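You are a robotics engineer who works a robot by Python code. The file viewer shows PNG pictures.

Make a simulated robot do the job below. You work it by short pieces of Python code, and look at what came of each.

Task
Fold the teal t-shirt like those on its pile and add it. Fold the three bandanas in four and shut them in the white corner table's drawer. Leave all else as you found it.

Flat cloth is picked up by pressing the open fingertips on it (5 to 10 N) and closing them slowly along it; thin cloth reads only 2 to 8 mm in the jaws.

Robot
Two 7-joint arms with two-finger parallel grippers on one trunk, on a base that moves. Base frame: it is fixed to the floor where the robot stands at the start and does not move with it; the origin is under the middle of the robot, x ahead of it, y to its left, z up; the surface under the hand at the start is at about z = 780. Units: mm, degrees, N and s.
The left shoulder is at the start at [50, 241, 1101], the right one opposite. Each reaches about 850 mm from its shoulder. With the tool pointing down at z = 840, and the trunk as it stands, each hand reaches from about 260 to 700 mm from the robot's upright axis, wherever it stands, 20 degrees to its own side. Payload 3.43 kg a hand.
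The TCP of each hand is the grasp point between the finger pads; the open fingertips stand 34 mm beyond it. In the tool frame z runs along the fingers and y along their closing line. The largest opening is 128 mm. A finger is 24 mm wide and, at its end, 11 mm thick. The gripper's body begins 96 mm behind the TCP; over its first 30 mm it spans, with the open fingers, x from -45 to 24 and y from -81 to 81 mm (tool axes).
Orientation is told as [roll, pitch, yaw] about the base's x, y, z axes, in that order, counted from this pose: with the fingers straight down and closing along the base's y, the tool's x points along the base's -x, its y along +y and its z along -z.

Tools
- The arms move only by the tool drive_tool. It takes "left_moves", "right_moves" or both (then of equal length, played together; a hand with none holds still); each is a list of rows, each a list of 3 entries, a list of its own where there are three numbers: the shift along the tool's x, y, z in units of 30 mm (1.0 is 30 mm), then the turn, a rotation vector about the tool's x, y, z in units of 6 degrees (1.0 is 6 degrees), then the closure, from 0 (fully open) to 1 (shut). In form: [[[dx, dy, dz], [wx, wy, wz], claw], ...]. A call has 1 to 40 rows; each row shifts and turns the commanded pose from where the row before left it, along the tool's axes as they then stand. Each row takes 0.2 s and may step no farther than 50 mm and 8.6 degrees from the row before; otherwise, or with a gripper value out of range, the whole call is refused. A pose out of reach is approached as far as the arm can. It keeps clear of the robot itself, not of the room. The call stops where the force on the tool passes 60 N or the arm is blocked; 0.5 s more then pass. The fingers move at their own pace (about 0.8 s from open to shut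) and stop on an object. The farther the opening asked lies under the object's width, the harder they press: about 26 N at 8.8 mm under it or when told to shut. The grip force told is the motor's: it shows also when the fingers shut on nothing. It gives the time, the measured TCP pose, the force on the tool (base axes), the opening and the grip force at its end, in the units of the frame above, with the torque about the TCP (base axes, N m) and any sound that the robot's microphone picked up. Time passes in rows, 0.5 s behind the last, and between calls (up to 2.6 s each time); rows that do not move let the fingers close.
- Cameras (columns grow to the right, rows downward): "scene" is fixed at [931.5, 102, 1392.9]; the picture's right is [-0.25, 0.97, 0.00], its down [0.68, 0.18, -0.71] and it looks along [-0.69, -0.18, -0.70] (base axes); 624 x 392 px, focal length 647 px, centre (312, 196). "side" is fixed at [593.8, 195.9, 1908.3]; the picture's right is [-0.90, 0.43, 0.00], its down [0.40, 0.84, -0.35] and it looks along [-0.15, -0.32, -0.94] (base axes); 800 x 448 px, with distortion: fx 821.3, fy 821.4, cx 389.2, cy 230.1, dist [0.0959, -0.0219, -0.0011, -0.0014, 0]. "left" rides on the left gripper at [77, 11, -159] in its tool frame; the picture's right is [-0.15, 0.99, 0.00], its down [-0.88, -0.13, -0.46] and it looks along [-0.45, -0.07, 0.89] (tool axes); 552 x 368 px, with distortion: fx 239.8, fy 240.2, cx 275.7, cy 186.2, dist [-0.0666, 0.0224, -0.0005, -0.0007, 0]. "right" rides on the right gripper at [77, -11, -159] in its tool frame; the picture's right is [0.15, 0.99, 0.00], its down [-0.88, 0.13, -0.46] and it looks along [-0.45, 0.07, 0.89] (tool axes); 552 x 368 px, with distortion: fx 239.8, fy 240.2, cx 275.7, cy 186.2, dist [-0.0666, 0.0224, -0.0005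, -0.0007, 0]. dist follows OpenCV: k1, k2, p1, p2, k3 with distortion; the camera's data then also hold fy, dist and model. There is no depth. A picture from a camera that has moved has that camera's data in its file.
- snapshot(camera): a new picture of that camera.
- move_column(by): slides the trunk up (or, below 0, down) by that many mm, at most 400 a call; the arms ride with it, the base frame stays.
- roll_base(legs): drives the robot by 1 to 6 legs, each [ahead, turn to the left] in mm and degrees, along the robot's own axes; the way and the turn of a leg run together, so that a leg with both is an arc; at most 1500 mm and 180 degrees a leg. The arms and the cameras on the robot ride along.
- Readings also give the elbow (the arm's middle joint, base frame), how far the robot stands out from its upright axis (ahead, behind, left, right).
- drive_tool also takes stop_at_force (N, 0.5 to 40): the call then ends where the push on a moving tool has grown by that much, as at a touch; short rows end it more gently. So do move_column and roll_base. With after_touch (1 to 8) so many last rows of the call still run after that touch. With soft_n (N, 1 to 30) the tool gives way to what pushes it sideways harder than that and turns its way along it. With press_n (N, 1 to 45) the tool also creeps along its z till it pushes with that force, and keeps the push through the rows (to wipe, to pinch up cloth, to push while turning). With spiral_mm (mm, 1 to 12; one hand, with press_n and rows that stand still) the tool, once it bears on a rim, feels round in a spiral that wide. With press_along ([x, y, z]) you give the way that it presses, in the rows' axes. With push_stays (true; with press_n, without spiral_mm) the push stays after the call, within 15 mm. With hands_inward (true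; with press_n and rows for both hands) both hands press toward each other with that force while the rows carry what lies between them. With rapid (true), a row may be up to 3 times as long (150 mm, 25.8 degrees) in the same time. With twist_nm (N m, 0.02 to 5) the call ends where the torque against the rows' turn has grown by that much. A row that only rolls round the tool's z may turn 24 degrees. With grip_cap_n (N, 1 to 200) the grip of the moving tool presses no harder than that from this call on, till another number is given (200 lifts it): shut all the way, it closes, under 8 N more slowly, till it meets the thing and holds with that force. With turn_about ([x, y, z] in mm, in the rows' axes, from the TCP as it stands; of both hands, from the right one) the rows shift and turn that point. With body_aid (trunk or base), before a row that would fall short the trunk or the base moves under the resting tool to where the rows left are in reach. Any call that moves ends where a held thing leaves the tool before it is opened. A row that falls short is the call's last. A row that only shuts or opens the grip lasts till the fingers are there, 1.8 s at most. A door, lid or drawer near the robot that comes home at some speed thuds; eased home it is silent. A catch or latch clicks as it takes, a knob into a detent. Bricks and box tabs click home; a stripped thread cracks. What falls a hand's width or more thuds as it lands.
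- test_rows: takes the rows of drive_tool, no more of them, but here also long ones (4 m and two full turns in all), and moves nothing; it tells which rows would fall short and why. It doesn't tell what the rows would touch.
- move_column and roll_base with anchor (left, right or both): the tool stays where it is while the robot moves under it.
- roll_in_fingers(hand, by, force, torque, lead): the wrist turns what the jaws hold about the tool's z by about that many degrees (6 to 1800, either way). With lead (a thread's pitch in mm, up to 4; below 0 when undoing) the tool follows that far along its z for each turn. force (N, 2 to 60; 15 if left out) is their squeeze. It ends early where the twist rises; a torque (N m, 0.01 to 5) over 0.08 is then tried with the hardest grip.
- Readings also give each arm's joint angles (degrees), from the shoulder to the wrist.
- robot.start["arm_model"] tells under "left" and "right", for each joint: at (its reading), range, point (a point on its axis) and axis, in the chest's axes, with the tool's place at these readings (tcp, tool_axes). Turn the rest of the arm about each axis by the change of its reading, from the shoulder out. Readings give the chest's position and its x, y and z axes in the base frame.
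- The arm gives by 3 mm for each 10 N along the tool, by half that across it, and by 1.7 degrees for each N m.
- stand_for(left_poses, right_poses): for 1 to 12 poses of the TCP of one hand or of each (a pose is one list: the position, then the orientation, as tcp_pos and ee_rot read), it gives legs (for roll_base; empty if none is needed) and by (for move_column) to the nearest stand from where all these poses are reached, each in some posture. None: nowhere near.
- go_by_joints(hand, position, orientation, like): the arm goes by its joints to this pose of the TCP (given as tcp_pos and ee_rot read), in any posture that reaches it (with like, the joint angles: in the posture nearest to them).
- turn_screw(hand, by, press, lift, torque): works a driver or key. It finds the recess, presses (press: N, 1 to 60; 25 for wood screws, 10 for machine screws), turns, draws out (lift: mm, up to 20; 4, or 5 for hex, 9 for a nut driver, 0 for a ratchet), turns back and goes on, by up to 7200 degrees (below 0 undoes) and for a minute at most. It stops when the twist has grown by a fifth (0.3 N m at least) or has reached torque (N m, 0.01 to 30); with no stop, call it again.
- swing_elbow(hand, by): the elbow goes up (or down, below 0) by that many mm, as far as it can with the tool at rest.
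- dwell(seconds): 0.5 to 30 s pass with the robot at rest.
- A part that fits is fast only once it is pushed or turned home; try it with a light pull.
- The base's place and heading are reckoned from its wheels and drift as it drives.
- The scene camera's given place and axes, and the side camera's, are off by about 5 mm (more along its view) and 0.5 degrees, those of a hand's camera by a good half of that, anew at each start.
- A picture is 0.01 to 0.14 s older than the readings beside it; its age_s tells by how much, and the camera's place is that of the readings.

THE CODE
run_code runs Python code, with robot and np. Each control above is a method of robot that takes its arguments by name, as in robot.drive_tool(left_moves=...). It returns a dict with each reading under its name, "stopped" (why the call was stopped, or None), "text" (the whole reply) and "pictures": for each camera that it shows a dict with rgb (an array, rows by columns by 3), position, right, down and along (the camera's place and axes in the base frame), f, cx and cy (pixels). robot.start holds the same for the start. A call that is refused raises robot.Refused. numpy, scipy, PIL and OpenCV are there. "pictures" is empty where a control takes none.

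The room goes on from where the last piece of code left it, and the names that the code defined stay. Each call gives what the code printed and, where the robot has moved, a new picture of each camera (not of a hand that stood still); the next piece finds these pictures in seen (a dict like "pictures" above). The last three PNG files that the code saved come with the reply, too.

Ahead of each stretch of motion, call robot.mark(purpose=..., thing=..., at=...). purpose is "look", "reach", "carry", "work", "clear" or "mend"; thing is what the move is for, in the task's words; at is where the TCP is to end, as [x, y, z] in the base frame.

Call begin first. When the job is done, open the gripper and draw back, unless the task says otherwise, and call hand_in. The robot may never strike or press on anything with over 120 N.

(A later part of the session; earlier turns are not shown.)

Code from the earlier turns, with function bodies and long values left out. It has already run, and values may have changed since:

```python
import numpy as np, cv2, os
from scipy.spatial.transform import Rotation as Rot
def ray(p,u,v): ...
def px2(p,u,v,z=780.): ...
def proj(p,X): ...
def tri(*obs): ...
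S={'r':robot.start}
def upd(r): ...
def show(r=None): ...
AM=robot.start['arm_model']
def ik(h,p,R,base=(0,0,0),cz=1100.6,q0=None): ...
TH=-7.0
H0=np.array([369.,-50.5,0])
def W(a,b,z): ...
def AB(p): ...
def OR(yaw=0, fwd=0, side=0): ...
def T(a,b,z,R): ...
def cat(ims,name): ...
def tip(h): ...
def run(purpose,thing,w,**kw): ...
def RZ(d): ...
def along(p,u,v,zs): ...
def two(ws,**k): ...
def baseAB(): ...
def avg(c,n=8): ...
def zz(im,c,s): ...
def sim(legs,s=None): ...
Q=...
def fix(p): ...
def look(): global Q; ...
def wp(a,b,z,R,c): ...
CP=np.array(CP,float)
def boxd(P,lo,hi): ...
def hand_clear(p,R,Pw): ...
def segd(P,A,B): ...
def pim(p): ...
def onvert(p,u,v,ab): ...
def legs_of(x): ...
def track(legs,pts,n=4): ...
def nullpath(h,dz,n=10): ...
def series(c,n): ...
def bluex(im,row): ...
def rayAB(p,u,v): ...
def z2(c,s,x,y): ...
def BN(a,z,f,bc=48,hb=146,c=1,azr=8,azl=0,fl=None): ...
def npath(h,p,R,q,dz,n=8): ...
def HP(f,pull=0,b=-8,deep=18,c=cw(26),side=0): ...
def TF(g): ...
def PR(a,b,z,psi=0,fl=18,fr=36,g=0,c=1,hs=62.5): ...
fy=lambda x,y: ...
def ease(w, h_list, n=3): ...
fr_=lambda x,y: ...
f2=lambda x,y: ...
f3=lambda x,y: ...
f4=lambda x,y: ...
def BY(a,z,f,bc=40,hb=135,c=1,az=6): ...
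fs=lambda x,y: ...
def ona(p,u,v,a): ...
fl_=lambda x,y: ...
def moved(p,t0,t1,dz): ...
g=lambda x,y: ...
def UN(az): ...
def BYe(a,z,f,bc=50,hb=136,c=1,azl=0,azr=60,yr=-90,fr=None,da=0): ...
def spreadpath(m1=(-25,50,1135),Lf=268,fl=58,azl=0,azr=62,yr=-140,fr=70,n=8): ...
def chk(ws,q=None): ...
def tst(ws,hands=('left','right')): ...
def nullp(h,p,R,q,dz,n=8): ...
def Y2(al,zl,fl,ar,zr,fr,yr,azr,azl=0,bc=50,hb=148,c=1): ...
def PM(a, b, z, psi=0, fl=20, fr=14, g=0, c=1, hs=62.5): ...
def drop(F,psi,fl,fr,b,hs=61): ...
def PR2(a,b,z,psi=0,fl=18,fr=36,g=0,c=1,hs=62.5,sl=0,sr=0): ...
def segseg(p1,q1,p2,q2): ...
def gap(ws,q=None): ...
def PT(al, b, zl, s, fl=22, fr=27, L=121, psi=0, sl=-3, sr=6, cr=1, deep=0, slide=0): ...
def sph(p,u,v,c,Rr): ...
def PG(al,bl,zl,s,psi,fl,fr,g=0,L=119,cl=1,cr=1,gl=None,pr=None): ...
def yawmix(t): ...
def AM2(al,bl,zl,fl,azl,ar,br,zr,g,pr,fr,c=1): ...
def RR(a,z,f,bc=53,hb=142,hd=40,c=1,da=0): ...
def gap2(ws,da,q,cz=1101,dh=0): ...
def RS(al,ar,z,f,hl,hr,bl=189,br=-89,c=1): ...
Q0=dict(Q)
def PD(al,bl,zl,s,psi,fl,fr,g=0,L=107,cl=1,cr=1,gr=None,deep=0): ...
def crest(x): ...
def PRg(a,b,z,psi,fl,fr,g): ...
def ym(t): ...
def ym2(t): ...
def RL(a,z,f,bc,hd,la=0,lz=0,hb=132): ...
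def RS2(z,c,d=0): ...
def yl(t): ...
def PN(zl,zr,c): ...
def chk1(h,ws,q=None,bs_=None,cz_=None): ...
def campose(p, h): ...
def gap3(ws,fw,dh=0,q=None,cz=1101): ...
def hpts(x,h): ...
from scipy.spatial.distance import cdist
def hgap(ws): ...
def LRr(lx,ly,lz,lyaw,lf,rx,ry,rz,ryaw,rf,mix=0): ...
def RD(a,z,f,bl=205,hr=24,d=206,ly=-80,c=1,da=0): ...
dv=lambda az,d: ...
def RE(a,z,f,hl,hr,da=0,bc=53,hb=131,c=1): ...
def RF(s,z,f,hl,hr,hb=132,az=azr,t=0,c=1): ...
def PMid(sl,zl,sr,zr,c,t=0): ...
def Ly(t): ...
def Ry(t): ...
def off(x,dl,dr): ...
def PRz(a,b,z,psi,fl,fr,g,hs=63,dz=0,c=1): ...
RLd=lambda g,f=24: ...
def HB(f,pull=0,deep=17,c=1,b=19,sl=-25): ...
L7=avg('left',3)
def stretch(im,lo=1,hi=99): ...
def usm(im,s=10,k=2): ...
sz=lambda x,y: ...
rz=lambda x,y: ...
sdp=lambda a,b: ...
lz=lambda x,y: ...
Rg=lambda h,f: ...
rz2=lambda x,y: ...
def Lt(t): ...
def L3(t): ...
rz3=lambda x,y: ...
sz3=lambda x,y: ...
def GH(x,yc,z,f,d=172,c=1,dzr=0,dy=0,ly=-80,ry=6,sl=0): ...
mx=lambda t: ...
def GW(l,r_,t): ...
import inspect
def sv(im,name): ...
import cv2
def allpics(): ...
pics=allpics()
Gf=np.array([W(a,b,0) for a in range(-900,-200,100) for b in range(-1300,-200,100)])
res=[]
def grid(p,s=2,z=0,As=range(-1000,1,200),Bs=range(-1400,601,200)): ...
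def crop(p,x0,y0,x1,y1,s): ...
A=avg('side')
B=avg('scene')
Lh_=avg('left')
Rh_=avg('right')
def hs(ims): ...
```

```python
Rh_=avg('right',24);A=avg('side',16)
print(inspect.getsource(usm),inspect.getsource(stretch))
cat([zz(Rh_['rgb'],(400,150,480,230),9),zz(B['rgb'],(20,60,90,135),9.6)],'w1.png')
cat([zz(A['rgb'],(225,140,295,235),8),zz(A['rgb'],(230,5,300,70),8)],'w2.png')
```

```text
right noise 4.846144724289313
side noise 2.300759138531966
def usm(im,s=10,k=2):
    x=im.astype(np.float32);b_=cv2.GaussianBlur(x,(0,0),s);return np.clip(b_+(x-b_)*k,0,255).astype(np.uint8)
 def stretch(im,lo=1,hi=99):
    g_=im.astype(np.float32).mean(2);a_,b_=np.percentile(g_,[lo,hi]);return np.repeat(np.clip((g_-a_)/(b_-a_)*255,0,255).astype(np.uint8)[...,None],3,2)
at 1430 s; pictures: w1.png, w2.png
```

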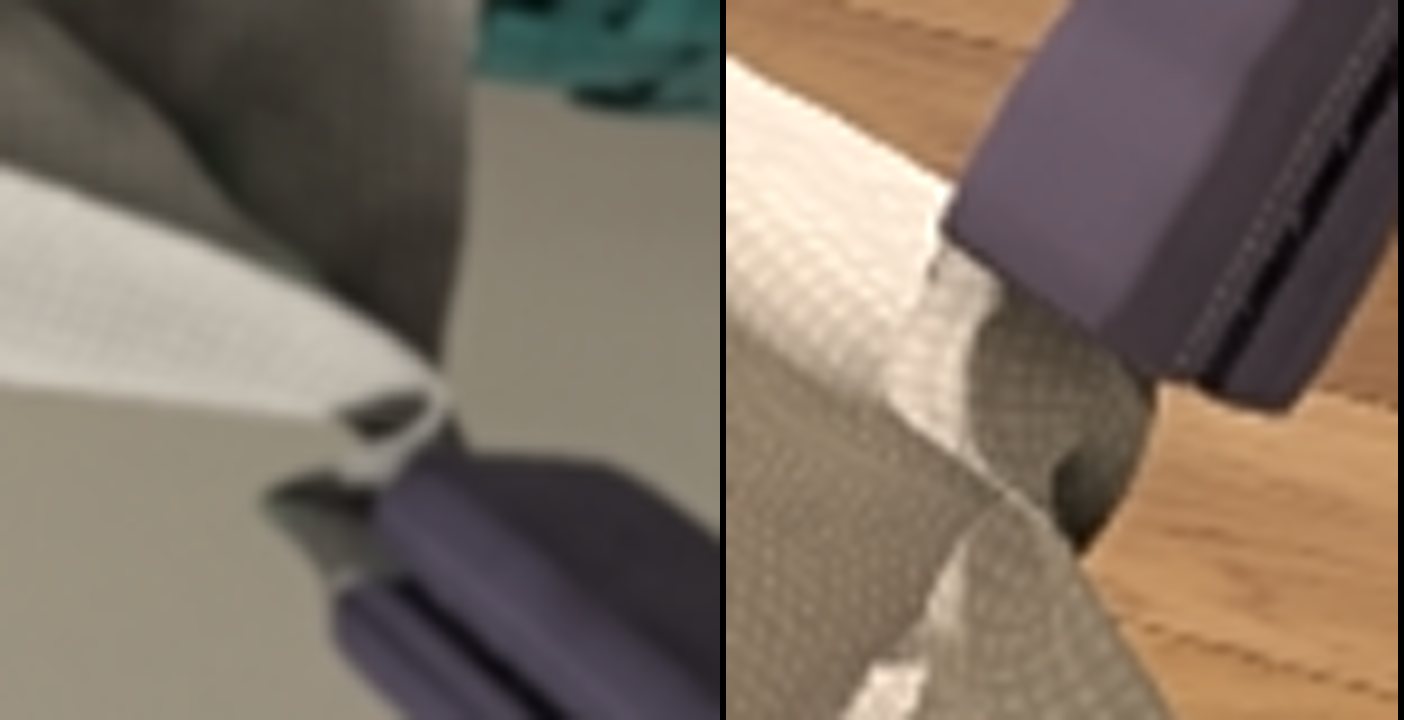

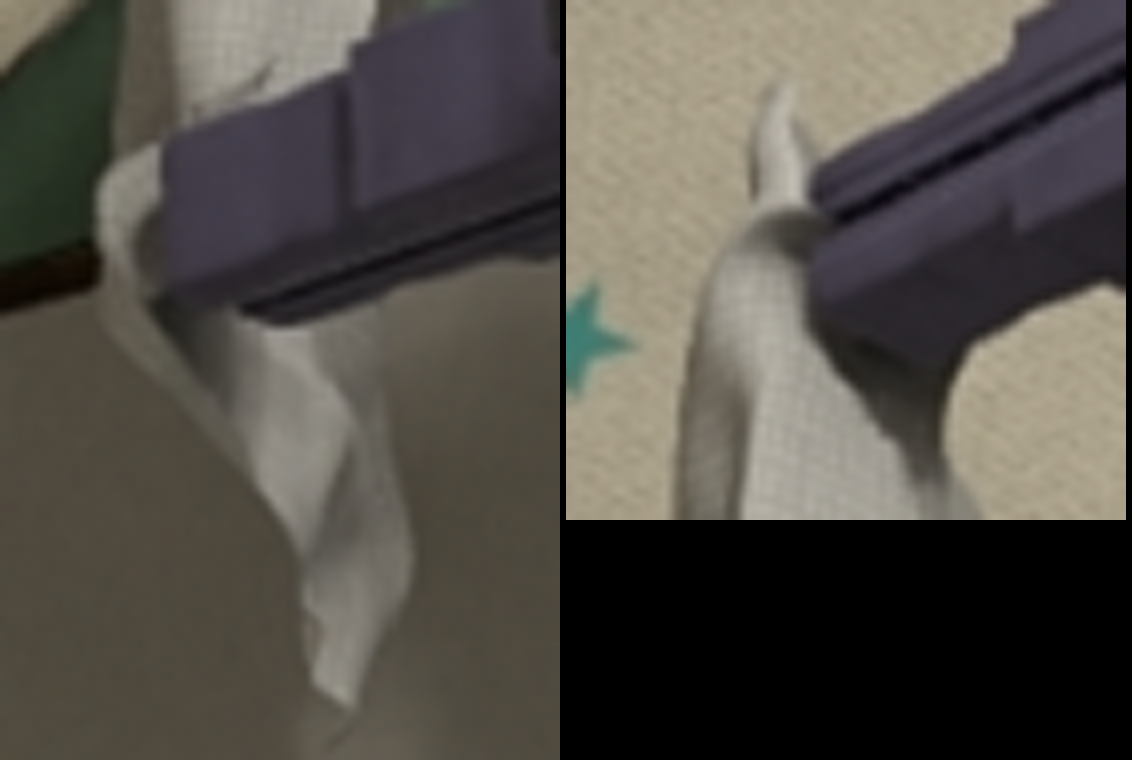

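```python
Pw=np.array([W(*c) for c in CP])
# carton profile
for z0 in range(780,1180,40):
    m=(CP[:,2]>=z0)&(CP[:,2]<z0+40)
    if m.any():
        i=np.argmax(CP[m,1]);print(z0,'max b',CP[m][i].round(),'a range',CP[m,0].min().round(),CP[m,0].max().round())
def GL(a,bc,z,f,sr=0,sl=0,ry=6,ly=-80,d=172,c=1,fl=None,dzl=0):
    return wp(a,bc+d/2,z+dzl,OR(ly,f if fl is None else fl,sl),c),wp(a,bc-d/2,z,OR(ry,f,sr),c)
def ev(ws,st,cz=1101,q=None):
    B_=W(st[0],st[1],0);hd=st[2]+TH;q=dict(q or {h:S['r'][h+'_joint angles'] for h in('left','right')})
    for x in ws:
        s=''
        for h,y in zip(('left','right'),x):
            q[h],e,pts=ik(h,y[0],y[1],(B_[0],B_[1],hd),cz,q[h]);f_=lambda v:RZ(hd)@v+np.array([B_[0],B_[1],cz])
            el,wr=f_(pts[3]),f_(pts[5])
            s+=' %s %s e%.0f %s'%(h[0],AB(y[0]+34*y[1][:,2]).round().astype(int),e,q[h].round().astype(int))
            if h=='right': s+=' hand %.0f fore %.0f'%(hand_clear(y[0],y[1],Pw),segd(Pw,el,wr)-48)
        print(s,'gap %.0f'%cdist(hpts(x[0],'left'),hpts(x[1],'right')).min())
    return q
path=[(560,1075,55),(650,1030,60),(660,995,60),(640,965,58),(575,900,50),(505,830,42),(465,800,38),(438,790,36)]
for s_ in (-15,-22):
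    print('side',s_);ev([GL(a,-700,z,f,s_,s_-4) for a,z,f in path],(-207,-650,0))
```

```text
780 max b [ 233. -880.  790.] a range 233.0 428.0
820 max b [ 233. -880.  830.] a range 233.0 428.0
860 max b [ 429. -846.  899.] a range 233.0 429.0
900 max b [ 434. -819.  939.] a range 429.0 434.0
940 max b [ 438. -812.  979.] a range 434.0 438.0
980 max b [ 443. -809. 1019.] a range 439.0 443.0
1020 max b [ 444. -812. 1027.] a range 444.0 448.0
1060 max b [ 448. -897. 1060.] a range 448.0 452.0
1100 max b [ 454. -897. 1108.] a range 454.0 457.0
1140 max b [ 458. -897. 1144.] a range 458.0 460.0
side -15
 l [ 560 -614 1075] e0 [ 99  15 -81  66  55 -60 -12] r [ 560 -786 1075] e0 [ 120   13 -120   67 -108   57 -130] hand 47 fore 157 gap 31
 l [ 650 -614 1030] e0 [ 93   0 -82  31  56 -41 -25] r [ 650 -786 1030] e0 [ 105    1 -120   36 -108   43 -141] hand 12 fore 101 gap 31
 l [ 660 -614  995] e0 [ 90  -4 -81  23  57 -36 -29] r [ 660 -786  995] e0 [ 100   -1 -121   29 -109   40 -142] hand 0 fore 69 gap 31
 l [ 640 -614  965] e0 [ 88   3 -84  38  51 -39 -19] r [ 640 -786  965] e0 [ 101    3 -123   41 -113   42 -132] hand 0 fore 57 gap 31
 l [ 575 -614  900] e0 [ 84  14 -85  61  49 -47 -11] r [ 575 -786  900] e0 [ 104    8 -126   60 -116   50 -120] hand 0 fore 64 gap 32
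 l [ 505 -614  830] e0 [ 79  21 -87  75  49 -51  -6] r [ 505 -786  830] e0 [ 103   11 -128   74 -117   55 -111] hand 0 fore 92 gap 35
 l [ 465 -614  800] e0 [ 77  24 -89  82  49 -52  -3] r [ 465 -786  800] e0 [ 103   12 -129   80 -117   58 -107] hand 8 fore 115 gap 36
 l [ 438 -614  790] e0 [ 76  26 -89  88  48 -54  -1] r [ 438 -786  790] e0 [ 103   13 -129   85 -117   60 -104] hand 29 fore 132 gap 37
side -22
 l [ 560 -614 1075] e0 [ 96  18 -79  68  55 -56  -8] r [ 560 -786 1075] e0 [ 121    9 -122   65 -109   60 -132] hand 57 fore 168 gap 27
 l [ 650 -614 1030] e0 [ 92   3 -80  35  56 -38 -21] r [ 650 -786 1030] e0 [ 104   -2 -123   33 -109   45 -144] hand 16 fore 104 gap 25
 l [ 660 -614  995] e0 [ 89   0 -79  28  57 -34 -25] r [ 660 -786  995] e0 [  99   -5 -123   25 -110   42 -146] hand 0 fore 74 gap 25
 l [ 640 -614  965] e0 [ 86   6 -81  41  52 -36 -16] r [ 640 -786  965] e0 [ 101   -1 -126   38 -114   45 -135] hand 0 fore 64 gap 26
 l [ 575 -614  900] e0 [ 81  17 -83  62  50 -43  -9] r [ 575 -786  900] e0 [ 104    4 -128   58 -116   53 -123] hand 0 fore 75 gap 30
 l [ 505 -614  830] e0 [ 76  24 -85  77  50 -45  -5] r [ 505 -786  830] e0 [ 103    6 -130   71 -116   59 -113] hand 0 fore 106 gap 29
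 l [ 465 -614  800] e0 [ 74  27 -86  83  50 -46  -3] r [ 465 -786  800] e0 [ 102    7 -130   77 -116   62 -109] hand 11 fore 128 gap 28
 l [ 438 -614  790] e0 [ 73  30 -86  89  49 -48  -1] r [ 438 -786  790] e0 [ 103    8 -130   82 -115   64 -106] hand 31 fore 145 gap 28
at 1430 s; pictures: none, as the robot has not moved
```

```python
def OD(yaw,f,s):
    # fingers lean f forward, then swing s sideways (s<0: fingers point right); yaw about the fingers
    return OR(0,f,0)@Rot.from_euler('x',-s,degrees=True).as_matrix()@Rot.from_euler('z',-yaw,degrees=True).as_matrix()
print(np.allclose(OD(-80,50,0),OR(-80,50),atol=1e-6),AB(H0+OD(0,40,-20)[:,2]*100).round(1))
def hc2(p,R,Pw):
    P=(Pw-p)@R
    return min(boxd(P,(-13,-16,-30),(13,16,34)),boxd(P,(-14,-32,-96),(14,32,-30)),boxd(P,(-45,-83,-130),(26,83,-96)),boxd(P,(-55,-83,-175),(45,83,-126)),boxd(P,(40,-35,-190),(100,35,-140)),boxd(P,(-50,-50,-265),(50,50,-170)))
for bt in (-786,-776):
  for (ry,s_) in ((0,-20),(0,-30),(-30,-20),(-30,-30),(-50,-20),(-50,-30),(-70,-20),(30,-30)):
    print(bt,ry,s_,[round(hc2(T(a,bt,z,OD(ry,f,s_)),OD(ry,f,s_),Pw)) for a,z,f in [(650,1030,55),(660,995,55),(640,965,55),(605,930,52),(575,900,50),(540,865,50),(505,830,50),(465,800,45),(438,790,40)]])
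```

```text
True [ 60.4 -34.2 -72. ]
-786 0 -20 [58, 52, 19, 1, 0, 0, 15, 42, 56]
-786 0 -30 [84, 65, 41, 28, 20, 19, 29, 52, 66]
-786 -30 -20 [53, 44, 27, 4, 0, 6, 34, 62, 63]
-786 -30 -30 [74, 69, 52, 28, 12, 23, 51, 77, 78]
-786 -50 -20 [62, 51, 23, 0, 0, 16, 43, 58, 58]
-786 -50 -30 [78, 69, 42, 20, 17, 37, 62, 84, 77]
-786 -70 -20 [58, 40, 12, 9, 11, 27, 43, 55, 60]
-786 30 -30 [72, 53, 40, 35, 23, 18, 36, 50, 57]
-776 0 -20 [66, 56, 25, 10, 4, 3, 18, 44, 58]
-776 0 -30 [89, 71, 49, 36, 29, 29, 37, 58, 70]
-776 -30 -20 [60, 53, 35, 12, 0, 10, 40, 68, 71]
-776 -30 -30 [80, 77, 59, 35, 20, 29, 58, 84, 88]
-776 -50 -20 [68, 57, 29, 0, 1, 24, 51, 68, 68]
-776 -50 -30 [83, 75, 48, 30, 26, 45, 71, 92, 87]
-776 -70 -20 [62, 44, 19, 18, 21, 37, 52, 64, 70]
-776 30 -30 [78, 61, 50, 43, 32, 28, 45, 59, 66]
at 1430 s; pictures: none, as the robot has not moved
```

```python
def GL(a,bc,z,f,sr=0,sl=0,ry=0,ly=-80,d=172,c=1,fl=None,dzl=0):
    return wp(a,bc+d/2,z+dzl,OD(ly,f if fl is None else fl,sl),c),wp(a,bc-d/2,z,OD(ry,f,sr),c)
def hp2(x,h):
    P=[[xx,yy,zz_] for xx in(-45,-10,26) for yy in np.linspace(-81,81,13) for zz_ in(-96,-111,-126,-141,-156,-171)]
    cy=11 if h=='left' else -11
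    P+=[[xx,cy+yy,-159+zz_] for xx in(57,77,100) for yy in(-22,0,22) for zz_ in(-30,0,10)]
    P+=[[xx,yy,zz_] for xx in(-12,12) for yy in(-30,0,30) for zz_ in(-80,-65,-50,-35,-20)]+[[xx,yy,zz_] for xx in(-12,12) for yy in(-14,14) for zz_ in(0,15,30)]
    P+=[[50*np.cos(t),50*np.sin(t),zz_] for t in np.arange(0,6.28,0.4) for zz_ in range(-185,-320,-20)]
    return x[0]+np.array(P)@x[1].T
def ev(ws,st,cz=1101,q=None):
    B_=W(st[0],st[1],0);hd=st[2]+TH;q=dict(q or {h:S['r'][h+'_joint angles'] for h in('left','right')})
    for x in ws:
        s='';fa={}
        for h,y in zip(('left','right'),x):
            q[h],e,pts=ik(h,y[0],y[1],(B_[0],B_[1],hd),cz,q[h]);f_=lambda v:RZ(hd)@v+np.array([B_[0],B_[1],cz])
            el,wr=f_(pts[3]),f_(pts[5]);fa[h]=np.linspace(el,wr,15)
            s+=' %s %s e%.0f %s'%(h[0],AB(y[0]+34*y[1][:,2]).round().astype(int),e,q[h].round().astype(int))
            if h=='right': s+=' hand %.0f fore %.0f'%(hc2(y[0],y[1],Pw),segd(Pw,el,wr)-48)
        Lp_,Rp_=hp2(x[0],'left'),hp2(x[1],'right')
        print(s,'gap %.0f'%cdist(Lp_,Rp_).min(),'arms %.0f'%min(cdist(fa['left'],fa['right']).min()-100,cdist(fa['left'],Rp_).min()-50,cdist(fa['right'],Lp_).min()-50))
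    return q
path=[(560,1075,55,-15),(640,1030,60,-22),(652,995,62,-25),(640,965,60,-28),(605,930,55,-31),(575,900,52,-31),(540,865,50,-31),(505,830,48,-29),(465,800,44,-22),(438,790,40,-14)]
for st in ((-207,-600,0),(-207,-560,-8)):
    print(st);ev([GL(a,-697,z,f,s_,s_-4) for a,z,f,s_ in path],st)
print('now');ev([GH(490,14,1075,50)],baseAB())
print(AM['left']['range'],AM['right']['range'])
```

```text
(-207, -600, 0)
 l [ 560 -611 1075] e0 [ 98  12 -79  60  63 -54 -34] r [ 560 -783 1075] e0 [ 120   14 -121   66 -109   62 -113] hand 70 fore 178 gap 43 arms 82
 l [ 640 -611 1030] e0 [ 90  -1 -68  25  77 -36 -73] r [ 640 -783 1030] e0 [ 102   -5 -123   25 -111   55 -121] hand 57 fore 134 gap 38 arms 76
 l [ 652 -611  995] e1 [  88   -8  -58    8   89  -32 -100] r [ 652 -783  995] e5 [  93  -13 -121    8 -117   51 -123] hand 37 fore 113 gap 33 arms 73
 l [ 640 -611  965] e0 [ 83  -3 -58  18  89 -33 -98] r [ 640 -783  965] e7 [  90  -14 -124    8 -116   54 -120] hand 33 fore 113 gap 31 arms 71
 l [ 605 -611  930] e0 [ 77   7 -63  37  84 -35 -83] r [ 605 -783  930] e4 [  87  -17 -123    4 -116   60 -123] hand 32 fore 124 gap 30 arms 59
 l [ 575 -611  900] e0 [ 74  13 -66  50  78 -36 -71] r [ 575 -783  900] e20 [  85  -18 -121    4 -117   63 -123] hand 25 fore 130 gap 30 arms 46
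 l [ 540 -611  865] e0 [ 69  18 -68  62  70 -35 -60] r [ 540 -783  865] e40 [  82  -20 -119    4 -121   66 -122] hand 24 fore 143 gap 30 arms 28
 l [ 505 -611  830] e0 [ 64  21 -69  71  58 -36 -47] r [ 505 -783  830] e63 [  79  -20 -115    4 -125   67 -121] hand 27 fore 153 gap 30 arms 11
 l [ 465 -611  800] e0 [ 61  22 -70  81  43 -47 -30] r [ 465 -783  800] e100 [  77  -19 -102    4 -130   66 -127] hand 42 fore 145 gap 38 arms -1
 l [ 438 -611  790] e0 [ 62  19 -71  85  37 -60 -20] r [ 438 -783  790] e129 [  78  -16  -81    4 -137   66 -140] hand 51 fore 113 gap 44 arms 13
(-207, -560, -8)
 l [ 560 -611 1075] e0 [ 99  19 -81  68  58 -58 -25] r [ 560 -783 1075] e0 [ 116    7 -117   55 -106   57 -122] hand 70 fore 179 gap 43 arms 82
 l [ 640 -611 1030] e0 [ 90  13 -77  44  67 -37 -50] r [ 640 -783 1030] e15 [  96  -16 -112    8 -114   48 -135] hand 57 fore 131 gap 38 arms 78
 l [ 652 -611  995] e0 [ 86  12 -75  40  72 -30 -61] r [ 652 -783  995] e27 [  92  -17 -116    8 -120   45 -126] hand 37 fore 110 gap 33 arms 75
 l [ 640 -611  965] e0 [ 82  14 -74  42  76 -29 -65] r [ 640 -783  965] e27 [  90  -18 -122    8 -118   48 -123] hand 33 fore 110 gap 31 arms 71
 l [ 605 -611  930] e0 [ 79  20 -74  53  77 -31 -61] r [ 605 -783  930] e15 [  88  -20 -126    8 -114   55 -124] hand 32 fore 121 gap 30 arms 68
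 l [ 575 -611  900] e0 [ 76  24 -76  62  70 -32 -51] r [ 575 -783  900] e0 [  90  -16 -127   18 -114   59 -118] hand 25 fore 126 gap 30 arms 62
 l [ 540 -611  865] e0 [ 71  28 -76  71  61 -32 -41] r [ 540 -783  865] e0 [  95   -8 -129   42 -118   64 -104] hand 24 fore 135 gap 30 arms 62
 l [ 505 -611  830] e0 [ 66  30 -75  79  49 -36 -29] r [ 505 -783  830] e0 [  97   -3 -130   57 -121   65  -95] hand 27 fore 145 gap 30 arms 66
 l [ 465 -611  800] e0 [ 63  29 -75  87  38 -48 -16] r [ 465 -783  800] e0 [ 100    6 -130   74 -123   61  -90] hand 42 fore 149 gap 38 arms 76
 l [ 438 -611  790] e0 [ 65  25 -76  90  35 -62  -9] r [ 438 -783  790] e0 [ 102   14 -129   83 -123   55  -92] hand 51 fore 146 gap 44 arms 83
now
 l [ 210 -147 1075] e0 [ 110   33  -77  127   67 -101    8] r [ 148 -307 1075] e0 [ 141   26 -108  124  -99   75  -87] hand 569 fore 687 gap 42 arms 61
[[-66.0, 170.0], [-23.0, 147.0], [-147.0, 147.0], [2.0, 144.0], [-164.0, 164.0], [-115.0, 115.0], [-172.0, 172.0]] [[-66.0, 170.0], [-23.0, 147.0], [-147.0, 147.0], [2.0, 144.0], [-164.0, 164.0], [-115.0, 115.0], [-172.0, 172.0]]
at 1430 s; pictures: none, as the robot has not moved
```

```python
from scipy.optimize import fsolve
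def route(x): return [[-190,-24],[x[2],-40],[x[0],0],[x[1],88]]
sol=fsolve(lambda x:(sim(route([x[0],x[1],130]))[:2]-[-209,-600]),[300,250]);legs=[[float(a),float(b)] for a,b in route([sol[0],sol[1],130])];print(legs,sim(legs))
tl,tr=tip('left'),tip('right');u_=(tr-tl)/np.linalg.norm(tr-tl)
track(legs,[tr+u_*45,tl-u_*40,AB(S['r']['right_elbow']),AB(S['r']['left_elbow'])],4)
```

```text
[[-190.0, -24.0], [130.0, -40.0], [399.15801390492646, 0.0], [211.0228766121585, 88.0]] [-209. -600.    3.]
[-327.  -45.  -27.] [[55.0, -372.0], [172.0, -143.0], [-281.0, -474.0], [123.0, 169.0]]
[-368.  -21.  -33.] [[-22.0, -387.0], [118.0, -170.0], [-367.0, -453.0], [102.0, 145.0]]
[-406.    7.  -39.] [[-101.0, -393.0], [62.0, -193.0], [-450.0, -423.0], [78.0, 123.0]]
[-442.   38.  -45.] [[-180.0, -391.0], [3.0, -209.0], [-530.0, -384.0], [52.0, 103.0]]
[-421.   13.  -55.] [[-237.0, -455.0], [-26.0, -307.0], [-581.0, -387.0], [77.0, -8.0]]
[-405.  -15.  -65.] [[-305.0, -508.0], [-71.0, -399.0], [-632.0, -381.0], [82.0, -123.0]]
[-393.  -45.  -75.] [[-381.0, -548.0], [-132.0, -481.0], [-681.0, -366.0], [67.0, -236.0]]
[-388.  -77.  -85.] [[-463.0, -574.0], [-206.0, -552.0], [-727.0, -344.0], [32.0, -345.0]]
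[-379. -177.  -85.] [[-454.0, -674.0], [-197.0, -652.0], [-718.0, -443.0], [41.0, -444.0]]
[-370. -276.  -85.] [[-445.0, -773.0], [-189.0, -751.0], [-710.0, -542.0], [50.0, -544.0]]
[-362. -375.  -85.] [[-437.0, -873.0], [-180.0, -850.0], [-701.0, -642.0], [58.0, -643.0]]
[-353. -475.  -85.] [[-428.0, -972.0], [-171.0, -950.0], [-692.0, -741.0], [67.0, -743.0]]
[-339. -525.  -63.] [[-222.0, -1014.0], [8.0, -897.0], [-553.0, -899.0], [151.0, -616.0]]
[-306. -566.  -41.] [[-15.0, -976.0], [154.0, -782.0], [-365.0, -994.0], [182.0, -467.0]]
[-261. -593.  -19.] [[163.0, -863.0], [247.0, -620.0], [-156.0, -1011.0], [155.0, -318.0]]
[-209. -600.    3.] [[285.0, -692.0], [272.0, -435.0], [45.0, -948.0], [73.0, -189.0]]
at 1430 s; pictures: none, as the robot has not moved
```

```python
for z in (780,740):
    print(z,[AB(px2(Q['scene'],u/2,v/2,z)).round().tolist() for u,v in ((1087,540),(1180,5))],'handle',AB(px2(Q['scene'],1122/2,130/2,z-70)).round(),AB(px2(Q['scene'],1135/2,68/2,z-70)).round())
def route(x): return [[-150,12],[100,-76],[x[0],0],[x[1],88]]
sol=fsolve(lambda x:(sim(route(x))[:2]-[-209,-600]),[300,250]);legs=[[float(a),float(b)] for a,b in route(sol)];print(legs,sim(legs))
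track(legs,[tr+u_*45,tl-u_*40],3)
```

```text
780 [[-19.0, 301.0, 780.0], [-721.0, 300.0, 780.0]] handle [-597.  277.  710.] [-715.  277.  710.]
740 [[-55.0, 306.0, 740.0], [-804.0, 305.0, 740.0]] handle [-663.  281.  670.] [-789.  281.  670.]
[[-150.0, 12.0], [100.0, -76.0], [403.0732030908709, 0.0], [176.77663786228797, 88.0]] [-209. -600.    3.]
[-331.  -48.  -17.] [[102.0, -304.0], [178.0, -57.0]]
[-379.  -35.  -13.] [[71.0, -260.0], [129.0, -9.0]]
[-428.  -26.   -9.] [[36.0, -219.0], [77.0, 36.0]]
[-397.  -38.  -34.] [[-60.0, -411.0], [85.0, -198.0]]
[-375.  -62.  -60.] [[-230.0, -544.0], [-7.0, -414.0]]
[-365.  -94.  -85.] [[-440.0, -591.0], [-183.0, -569.0]]
[-353. -227.  -85.] [[-428.0, -725.0], [-171.0, -702.0]]
[-341. -361.  -85.] [[-416.0, -858.0], [-159.0, -836.0]]
[-330. -495.  -85.] [[-405.0, -992.0], [-148.0, -970.0]]
[-310. -550.  -56.] [[-132.0, -1020.0], [81.0, -875.0]]
[-266. -588.  -26.] [[120.0, -911.0], [234.0, -680.0]]
[-209. -600.    3.] [[285.0, -692.0], [272.0, -435.0]]
at 1430 s; pictures: none, as the robot has not moved
```

```python
def route(x): return [[-170,20],[110,-84],[x[0],0],[x[1],88]]
sol=fsolve(lambda x:(sim(route(x))[:2]-[-211,-600]),[300,250]);legs=[[float(a),float(b)] for a,b in route(sol)];print(legs,sim(legs))
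track(legs,[tr+u_*45],2)
e=sim(legs);hr=np.radians(e[2]);robot.mark(purpose='mend',thing='grey cloth',at=[float(v) for v in W(e[0]+464*np.cos(hr)+72*np.sin(hr),e[1]+464*np.sin(hr)-72*np.cos(hr),1095)])
r=upd(robot.roll_base(legs=legs));show(r);print(baseAB(),tip('left'),tip('right'))
```

```text
[[-170.0, 20.0], [110.0, -84.0], [386.62988838424536, 0.0], [192.46939832176434, 88.0]] [-211. -600.    3.]
[-365.  -41.  -11.] [[92.0, -250.0]]
[-450.  -32.   -1.] [[37.0, -159.0]]
[-400.  -52.  -43.] [[-123.0, -472.0]]
[-376. -101.  -85.] [[-451.0, -598.0]]
[-359. -293.  -85.] [[-434.0, -790.0]]
[-342. -486.  -85.] [[-417.0, -983.0]]
[-300. -569.  -41.] [[-8.0, -979.0]]
[-211. -600.    3.] [[283.0, -692.0]]
t 1440.7 stopped: None base [79.5, -612.8, -6.5] chest [79.7, -614.2, 1100.4]
  left [551.3, -566.4, 1096.2] [49.6, -7.7, -89.7] F [-0.3, -1.3, -0.6] w 1.6 gf 26.1 q [109.7, 33.4, -77.1, 126.8, 66.8, -101.2, 8.5] el [425.0, -256.1, 1195.0]
  right [532.5, -737.9, 1091.8] [-6.6, -49.4, 2.8] F [-1.1, 0.1, -1.0] w 1.9 gf 25.7 q [140.3, 26.4, -108.3, 124.1, -100.1, 74.4, -87.1] el [275.0, -1001.0, 1316.0]
  > stops so far: 1
(np.float64(-209.7539740530327), np.float64(-594.5652183111729), 2.8000000000000007) [ 273.9 -469.8 1074.4] [ 283.  -641.9 1069.8]
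at 1441 s; pictures: scene, right, left, side
```

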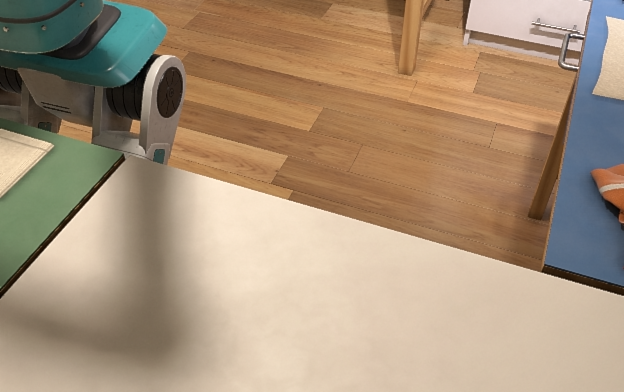

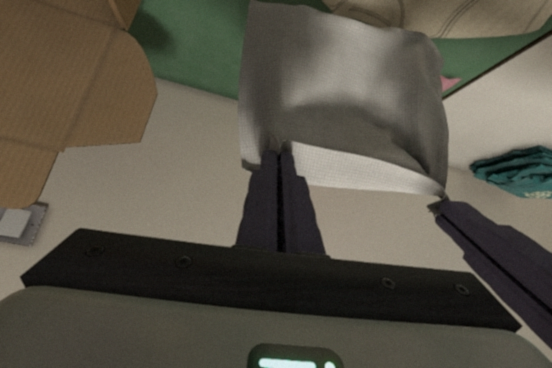

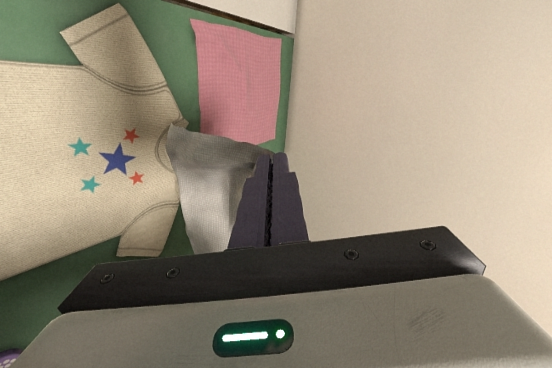

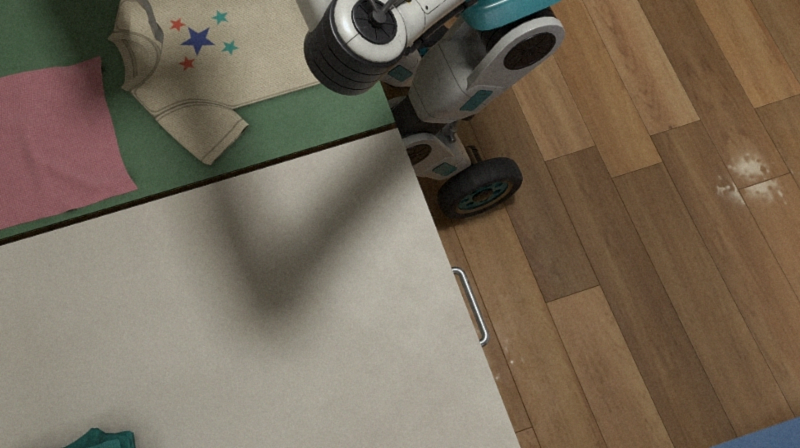

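```python
look();Lz=avg('left');Rz_=avg('right');Sz=Q['side']
def star(p,u,v,rad,test):
    im=p['rgb'].astype(int);yy,xx=np.mgrid[:im.shape[0],:im.shape[1]];m=((xx-u)**2+(yy-v)**2<rad**2)&test(im[...,0],im[...,1],im[...,2])
    return xx[m].mean(),yy[m].mean()
blue=lambda r,g,b:b>r+12;red=lambda r,g,b:r>g+40;teal=lambda r,g,b:g>r+18
for nm,t_,a_,b_,rad in(('blue',blue,(118,159),(197,40),20),('red1',red,(131,135),(188,63),10),('red2',red,(137,178),(177,24),10),('teal1',teal,(79,147),(230,47),12),('teal2',teal,(90,185),(220,17),12)):
    print(nm,AB(px2(Lz,*star(Lz,*a_,rad,t_),783)).round(),AB(px2(Sz,*star(Sz,*b_,rad,t_),783)).round())
print('pink L',[AB(px2(Lz,u,v,782)).round().tolist() for u,v in((190,19),(281,38),(274,139),(200,133))])
print('pink S',[AB(px2(Sz,u,v,782)).round().tolist() for u,v in((137,189),(101,57))])
S0=dict(Sz);S0['rgb']=robot.start['pictures']['side']['rgb']
print('start pink',[AB(px2(S0,u,v,782)).round().tolist() for u,v in((122,193),(84,55))],'start grey',[AB(px2(S0,u,v,782)).round().tolist() for u,v in((79,46),(68,1),(1,68))])
print('table far edge',[AB(px2(Lz,u,v,780)).round().tolist() for u,v in((294,38),(285,150))])
im=zz(Rz_['rgb'],(0,0,552,368),2).copy()
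for u,v in proj(Rz_,Pw):
    if 0<u<552 and 0<v<368: cv2.circle(im,(int(u*2+.5),int(v*2+.5)),1,(0,255,255),-1)
sv(im,'x1.png');sv(zz(Lz['rgb'],(0,0,330,300),3),'x2.png')
```

```text
left noise 5.844607469561268
right noise 4.378971283037516
blue [ 236. -533.  783.] [ 245. -536.  783.]
red1 [ 263. -497.  783.] [ 271. -499.  783.]
red2 [ 261. -570.  783.] [ 269. -573.  783.]
teal1 [ 193. -504.  783.] [ 201. -507.  783.]
teal2 [ 193. -562.  783.] [ 201. -566.  783.]
pink L [[387.0, -317.0, 782.0], [632.0, -311.0, 782.0], [629.0, -558.0, 782.0], [394.0, -511.0, 782.0]]
pink S [[392.0, -313.0, 782.0], [395.0, -550.0, 782.0]]
start pink [[414.0, -313.0, 782.0], [419.0, -562.0, 782.0]] start grey [[423.0, -580.0, 782.0], [422.0, -667.0, 782.0], [543.0, -576.0, 782.0]]
table far edge [[687.0, -303.0, 780.0], [687.0, -600.0, 780.0]]
at 1441 s; pictures: x1.png, x2.png
```

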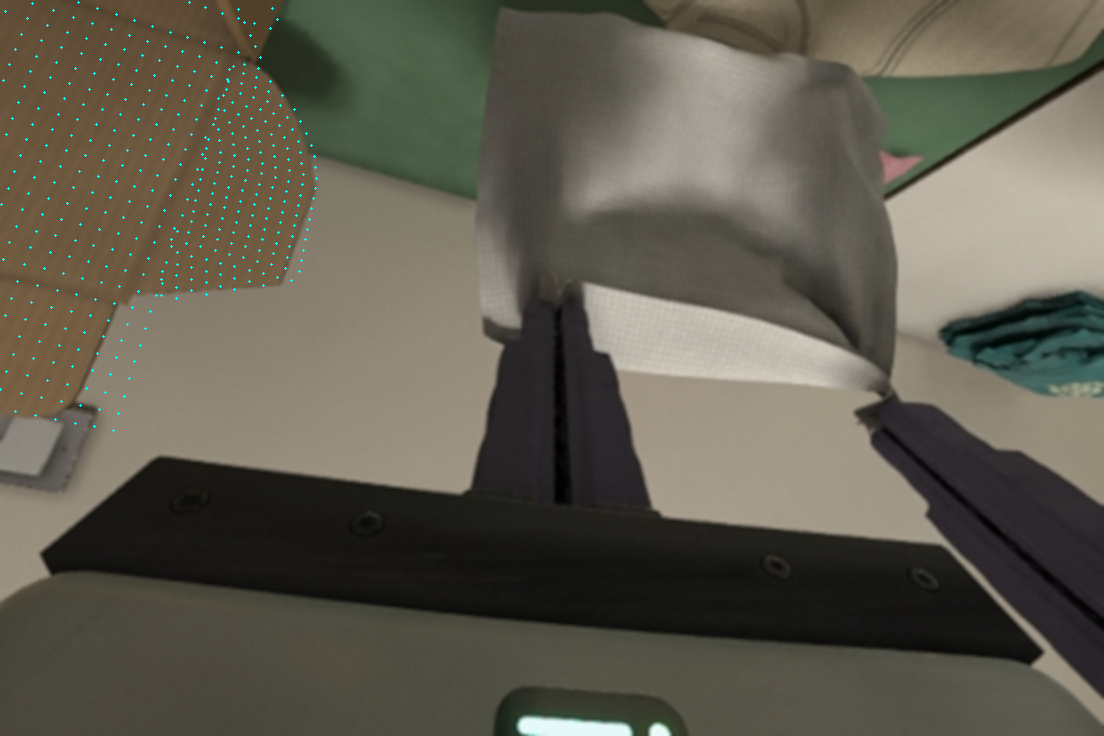

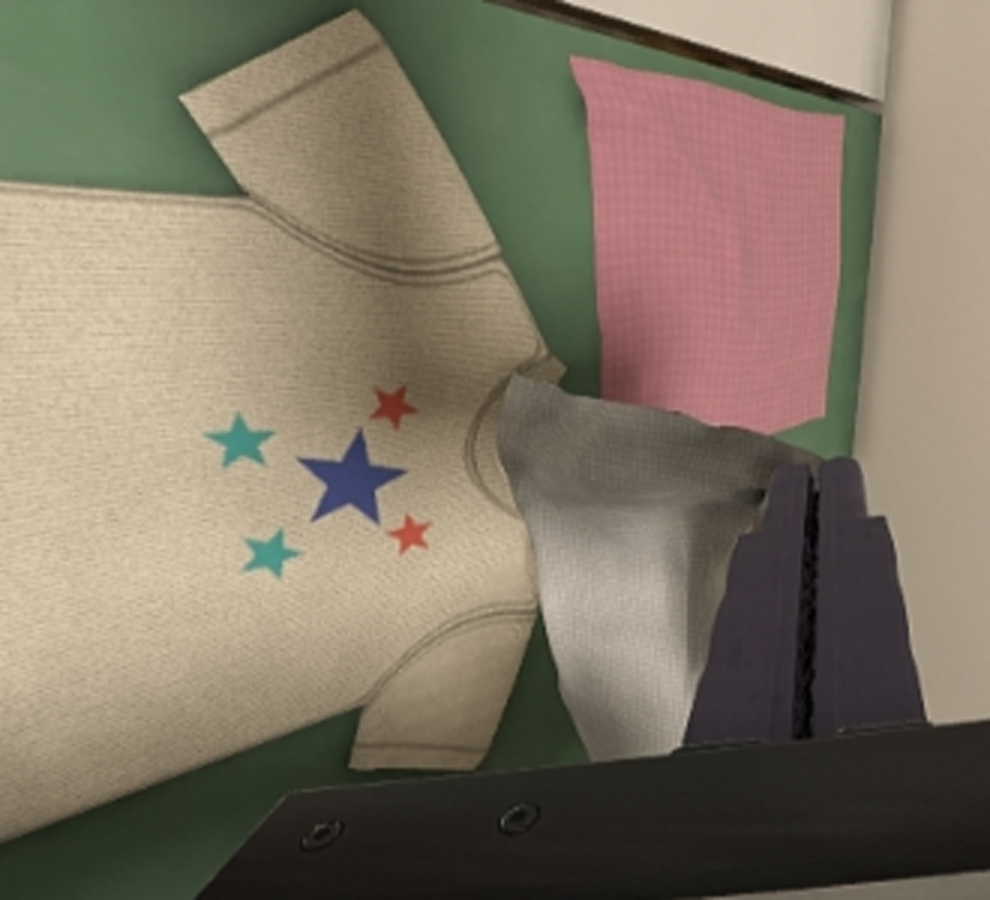

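```python
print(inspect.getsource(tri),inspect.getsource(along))
cat([zz(usm(Rz_['rgb'],6,1.6),(230,0,470,220),4),zz(usm(Lz['rgb'],6,1.6),(150,110,290,260),4.4)],'y1.png')
for uv in((171,125),(166,141),(178,185),(197,252)):
    o,d=ray(Lz,*uv);print(uv,[(AB(o+d*(z-o[2])/d[2]).round().tolist(),proj(Rz_,o+d*(z-o[2])/d[2])[0].round().tolist()) for z in(830,845,860,880)])
for uv in((251,5),(310,8),(380,28),(425,35),(441,65)):
    o,d=ray(Rz_,*uv);print(uv,[AB(o+d*(z-o[2])/d[2]).round().tolist() for z in(830,845,860)])
```

```text
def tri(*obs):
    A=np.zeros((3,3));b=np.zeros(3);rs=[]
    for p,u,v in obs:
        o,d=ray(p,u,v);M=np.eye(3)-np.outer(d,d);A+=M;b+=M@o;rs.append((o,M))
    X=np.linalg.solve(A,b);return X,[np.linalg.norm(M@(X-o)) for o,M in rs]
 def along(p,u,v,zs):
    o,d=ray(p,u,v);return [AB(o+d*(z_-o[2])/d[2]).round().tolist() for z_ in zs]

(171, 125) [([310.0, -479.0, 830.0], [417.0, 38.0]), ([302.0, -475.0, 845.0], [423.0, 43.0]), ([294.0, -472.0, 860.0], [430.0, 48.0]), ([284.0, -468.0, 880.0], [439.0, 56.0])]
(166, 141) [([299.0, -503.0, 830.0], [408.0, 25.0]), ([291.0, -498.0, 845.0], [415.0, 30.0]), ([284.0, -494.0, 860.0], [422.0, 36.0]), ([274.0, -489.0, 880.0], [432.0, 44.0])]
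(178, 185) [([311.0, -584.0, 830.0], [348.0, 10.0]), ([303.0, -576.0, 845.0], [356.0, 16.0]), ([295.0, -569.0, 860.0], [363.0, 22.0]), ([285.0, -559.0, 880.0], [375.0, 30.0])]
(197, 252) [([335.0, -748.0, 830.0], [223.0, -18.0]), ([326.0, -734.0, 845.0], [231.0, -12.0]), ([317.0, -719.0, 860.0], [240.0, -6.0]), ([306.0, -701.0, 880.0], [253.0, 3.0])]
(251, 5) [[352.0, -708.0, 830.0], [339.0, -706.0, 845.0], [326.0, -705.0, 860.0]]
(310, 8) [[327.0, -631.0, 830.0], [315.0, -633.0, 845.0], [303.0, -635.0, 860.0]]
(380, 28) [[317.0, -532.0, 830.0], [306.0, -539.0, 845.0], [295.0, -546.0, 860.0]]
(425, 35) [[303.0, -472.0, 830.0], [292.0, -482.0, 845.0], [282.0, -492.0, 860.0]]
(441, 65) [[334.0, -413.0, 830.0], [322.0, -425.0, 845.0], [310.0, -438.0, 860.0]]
at 1441 s; pictures: y1.png
```

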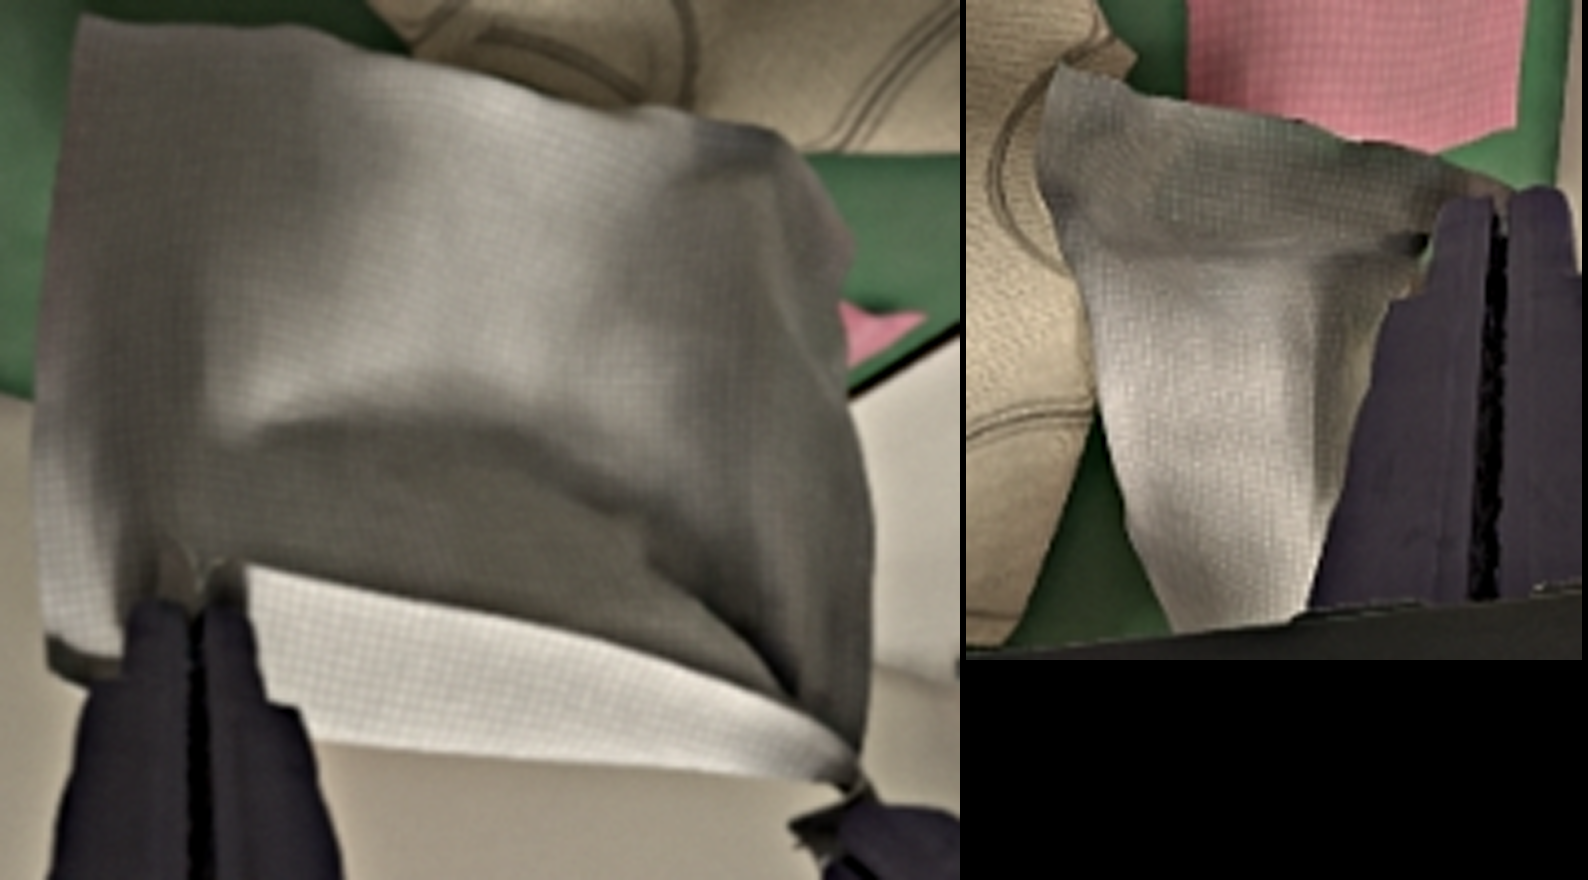

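```python
pth=[(470,-600,1072,55,-8,55),(590,-660,1050,64,-14,64),(646,-680,1012,68,-18,68),(645,-680,985,68,-19,68),(626,-681,962,64,-22,64),(592,-683,930,58,-25,56),(560,-685,900,54,-27,50),(523,-687,865,50,-27,42),(487,-689,830,46,-24,34),(456,-691,803,42,-18,28),(439,-692,793,38,-13,24)]
ws=[GL(a,bc,z,f,s_,s_-5,ry=3,fl=fl,d=171) for a,bc,z,f,s_,fl in pth]
ev(ws,baseAB());print(tst(ws))
```

```text
l [ 470 -514 1072] e0 [ 99  29 -81  91  57 -65 -20] r [ 470 -686 1072] e0 [ 128   18 -119   91 -111   68  -98] hand 117 fore 272 gap 50 arms 91
 l [ 590 -574 1050] e0 [ 93  11 -82  58  54 -40 -34] r [ 590 -746 1050] e0 [ 116   13 -126   68 -123   57  -99] hand 69 fore 163 gap 47 arms 86
 l [ 646 -594 1012] e0 [ 87  -4 -74  26  71 -24 -68] r [ 646 -766 1012] e0 [ 105    5 -129   47 -127   51  -99] hand 28 fore 109 gap 43 arms 82
 l [ 645 -594  985] e0 [ 84  -3 -73  26  73 -22 -71] r [ 645 -766  985] e0 [ 102    4 -130   45 -129   51  -95] hand 21 fore 99 gap 42 arms 82
 l [ 626 -596  962] e0 [ 82   1 -73  34  74 -25 -71] r [ 626 -766  962] e0 [ 102    4 -130   47 -126   56  -97] hand 25 fore 108 gap 40 arms 78
 l [ 592 -597  930] e0 [ 80   7 -73  43  77 -32 -67] r [ 592 -768  930] e0 [ 103    4 -129   53 -123   63  -98] hand 23 fore 119 gap 34 arms 73
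 l [ 560 -599  900] e0 [ 78  10 -74  51  78 -36 -63] r [ 560 -770  900] e0 [ 103    5 -130   60 -121   67  -96] hand 25 fore 128 gap 31 arms 68
 l [ 523 -601  865] e0 [ 76  13 -76  57  78 -41 -56] r [ 523 -772  865] e0 [ 103    8 -131   69 -121   70  -92] hand 25 fore 138 gap 30 arms 64
 l [ 487 -603  830] e0 [ 76  14 -78  61  76 -47 -47] r [ 487 -774  830] e0 [ 103   12 -131   78 -122   69  -88] hand 31 fore 145 gap 29 arms 64
 l [ 456 -605  803] e0 [ 77  12 -82  64  72 -53 -36] r [ 456 -776  803] e0 [ 104   18 -131   88 -124   64  -87] hand 41 fore 147 gap 33 arms 70
 l [ 439 -606  793] e0 [ 78  10 -84  64  71 -59 -31] r [ 439 -778  793] e0 [ 105   23 -131   92 -122   60  -91] hand 43 fore 140 gap 38 arms 76
every row is in reach
at 1441 s; pictures: scene, side
```

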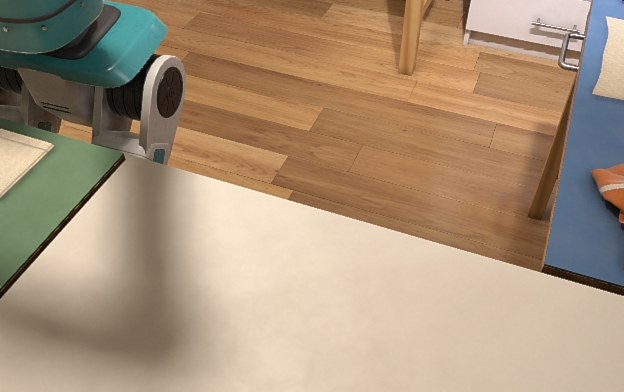

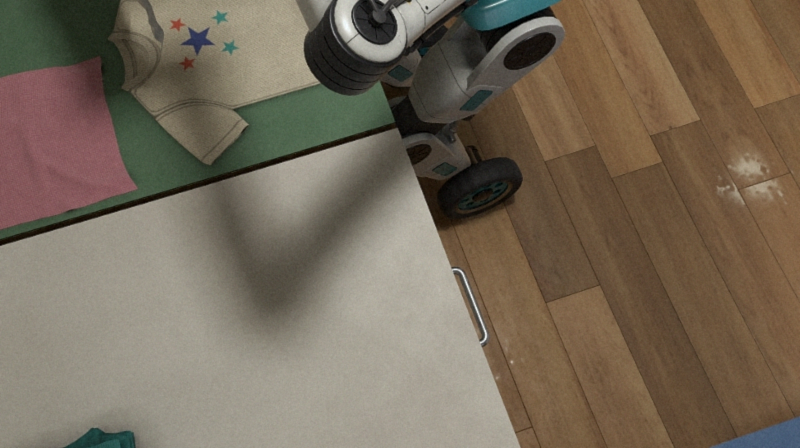

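```python
pth=[(470,-600,1072,55,-8,55),(590,-660,1052,63,-16,63),(646,-679,1012,66,-21,66)]
ws=[GL(a,bc,z,f,s_,s_-5,ry=3,fl=fl,d=171) for a,bc,z,f,s_,fl in pth]
ev(ws,baseAB())
w=two(ws,step=24,ang=4)
r=run('mend','grey cloth',w)
```

```text
l [ 470 -514 1072] e0 [ 99  29 -81  91  57 -65 -20] r [ 470 -686 1072] e0 [ 128   18 -119   91 -111   68  -98] hand 117 fore 272 gap 50 arms 91
 l [ 590 -574 1052] e0 [ 93  12 -81  57  59 -39 -39] r [ 590 -746 1052] e0 [ 116   11 -126   65 -120   59 -101] hand 76 fore 170 gap 45 arms 84
 l [ 646 -594 1012] e0 [ 87  -7 -64  18  80 -28 -87] r [ 646 -764 1012] e0 [ 103    2 -128   39 -122   53 -104] hand 39 fore 121 gap 41 arms 80
t 1445.6 stopped: None base [79.6, -612.8, -6.5] chest [79.6, -614.4, 1099.6]
  left [898.8, -732.7, 1024.3] [67.3, -19.6, -119.3] F [-0.5, -1.2, 0.0] w 1.6 gf 26.0 q [87.3, -6.0, -67.5, 19.0, 82.6, -27.0, -85.0] el [455.0, -465.0, 1093.0]
  right [870.4, -902.9, 1025.6] [-27.2, -64.8, -2.4] F [-0.4, -0.6, -1.7] w 1.9 gf 25.8 q [102.5, 2.5, -123.8, 39.4, -125.7, 54.5, -105.7] el [406.0, -890.9, 1156.0]
  > left joints allow a turn about the tool's z of: [90.0, -260.0]
  > right joints allow a turn about the tool's z of: [290.0, -70.0]
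  > stops so far: 1
tips [ 645.7 -594.  1011.9] [ 646.2 -763.8 1012.7]
at 1446 s; pictures: scene, right, left, side
```

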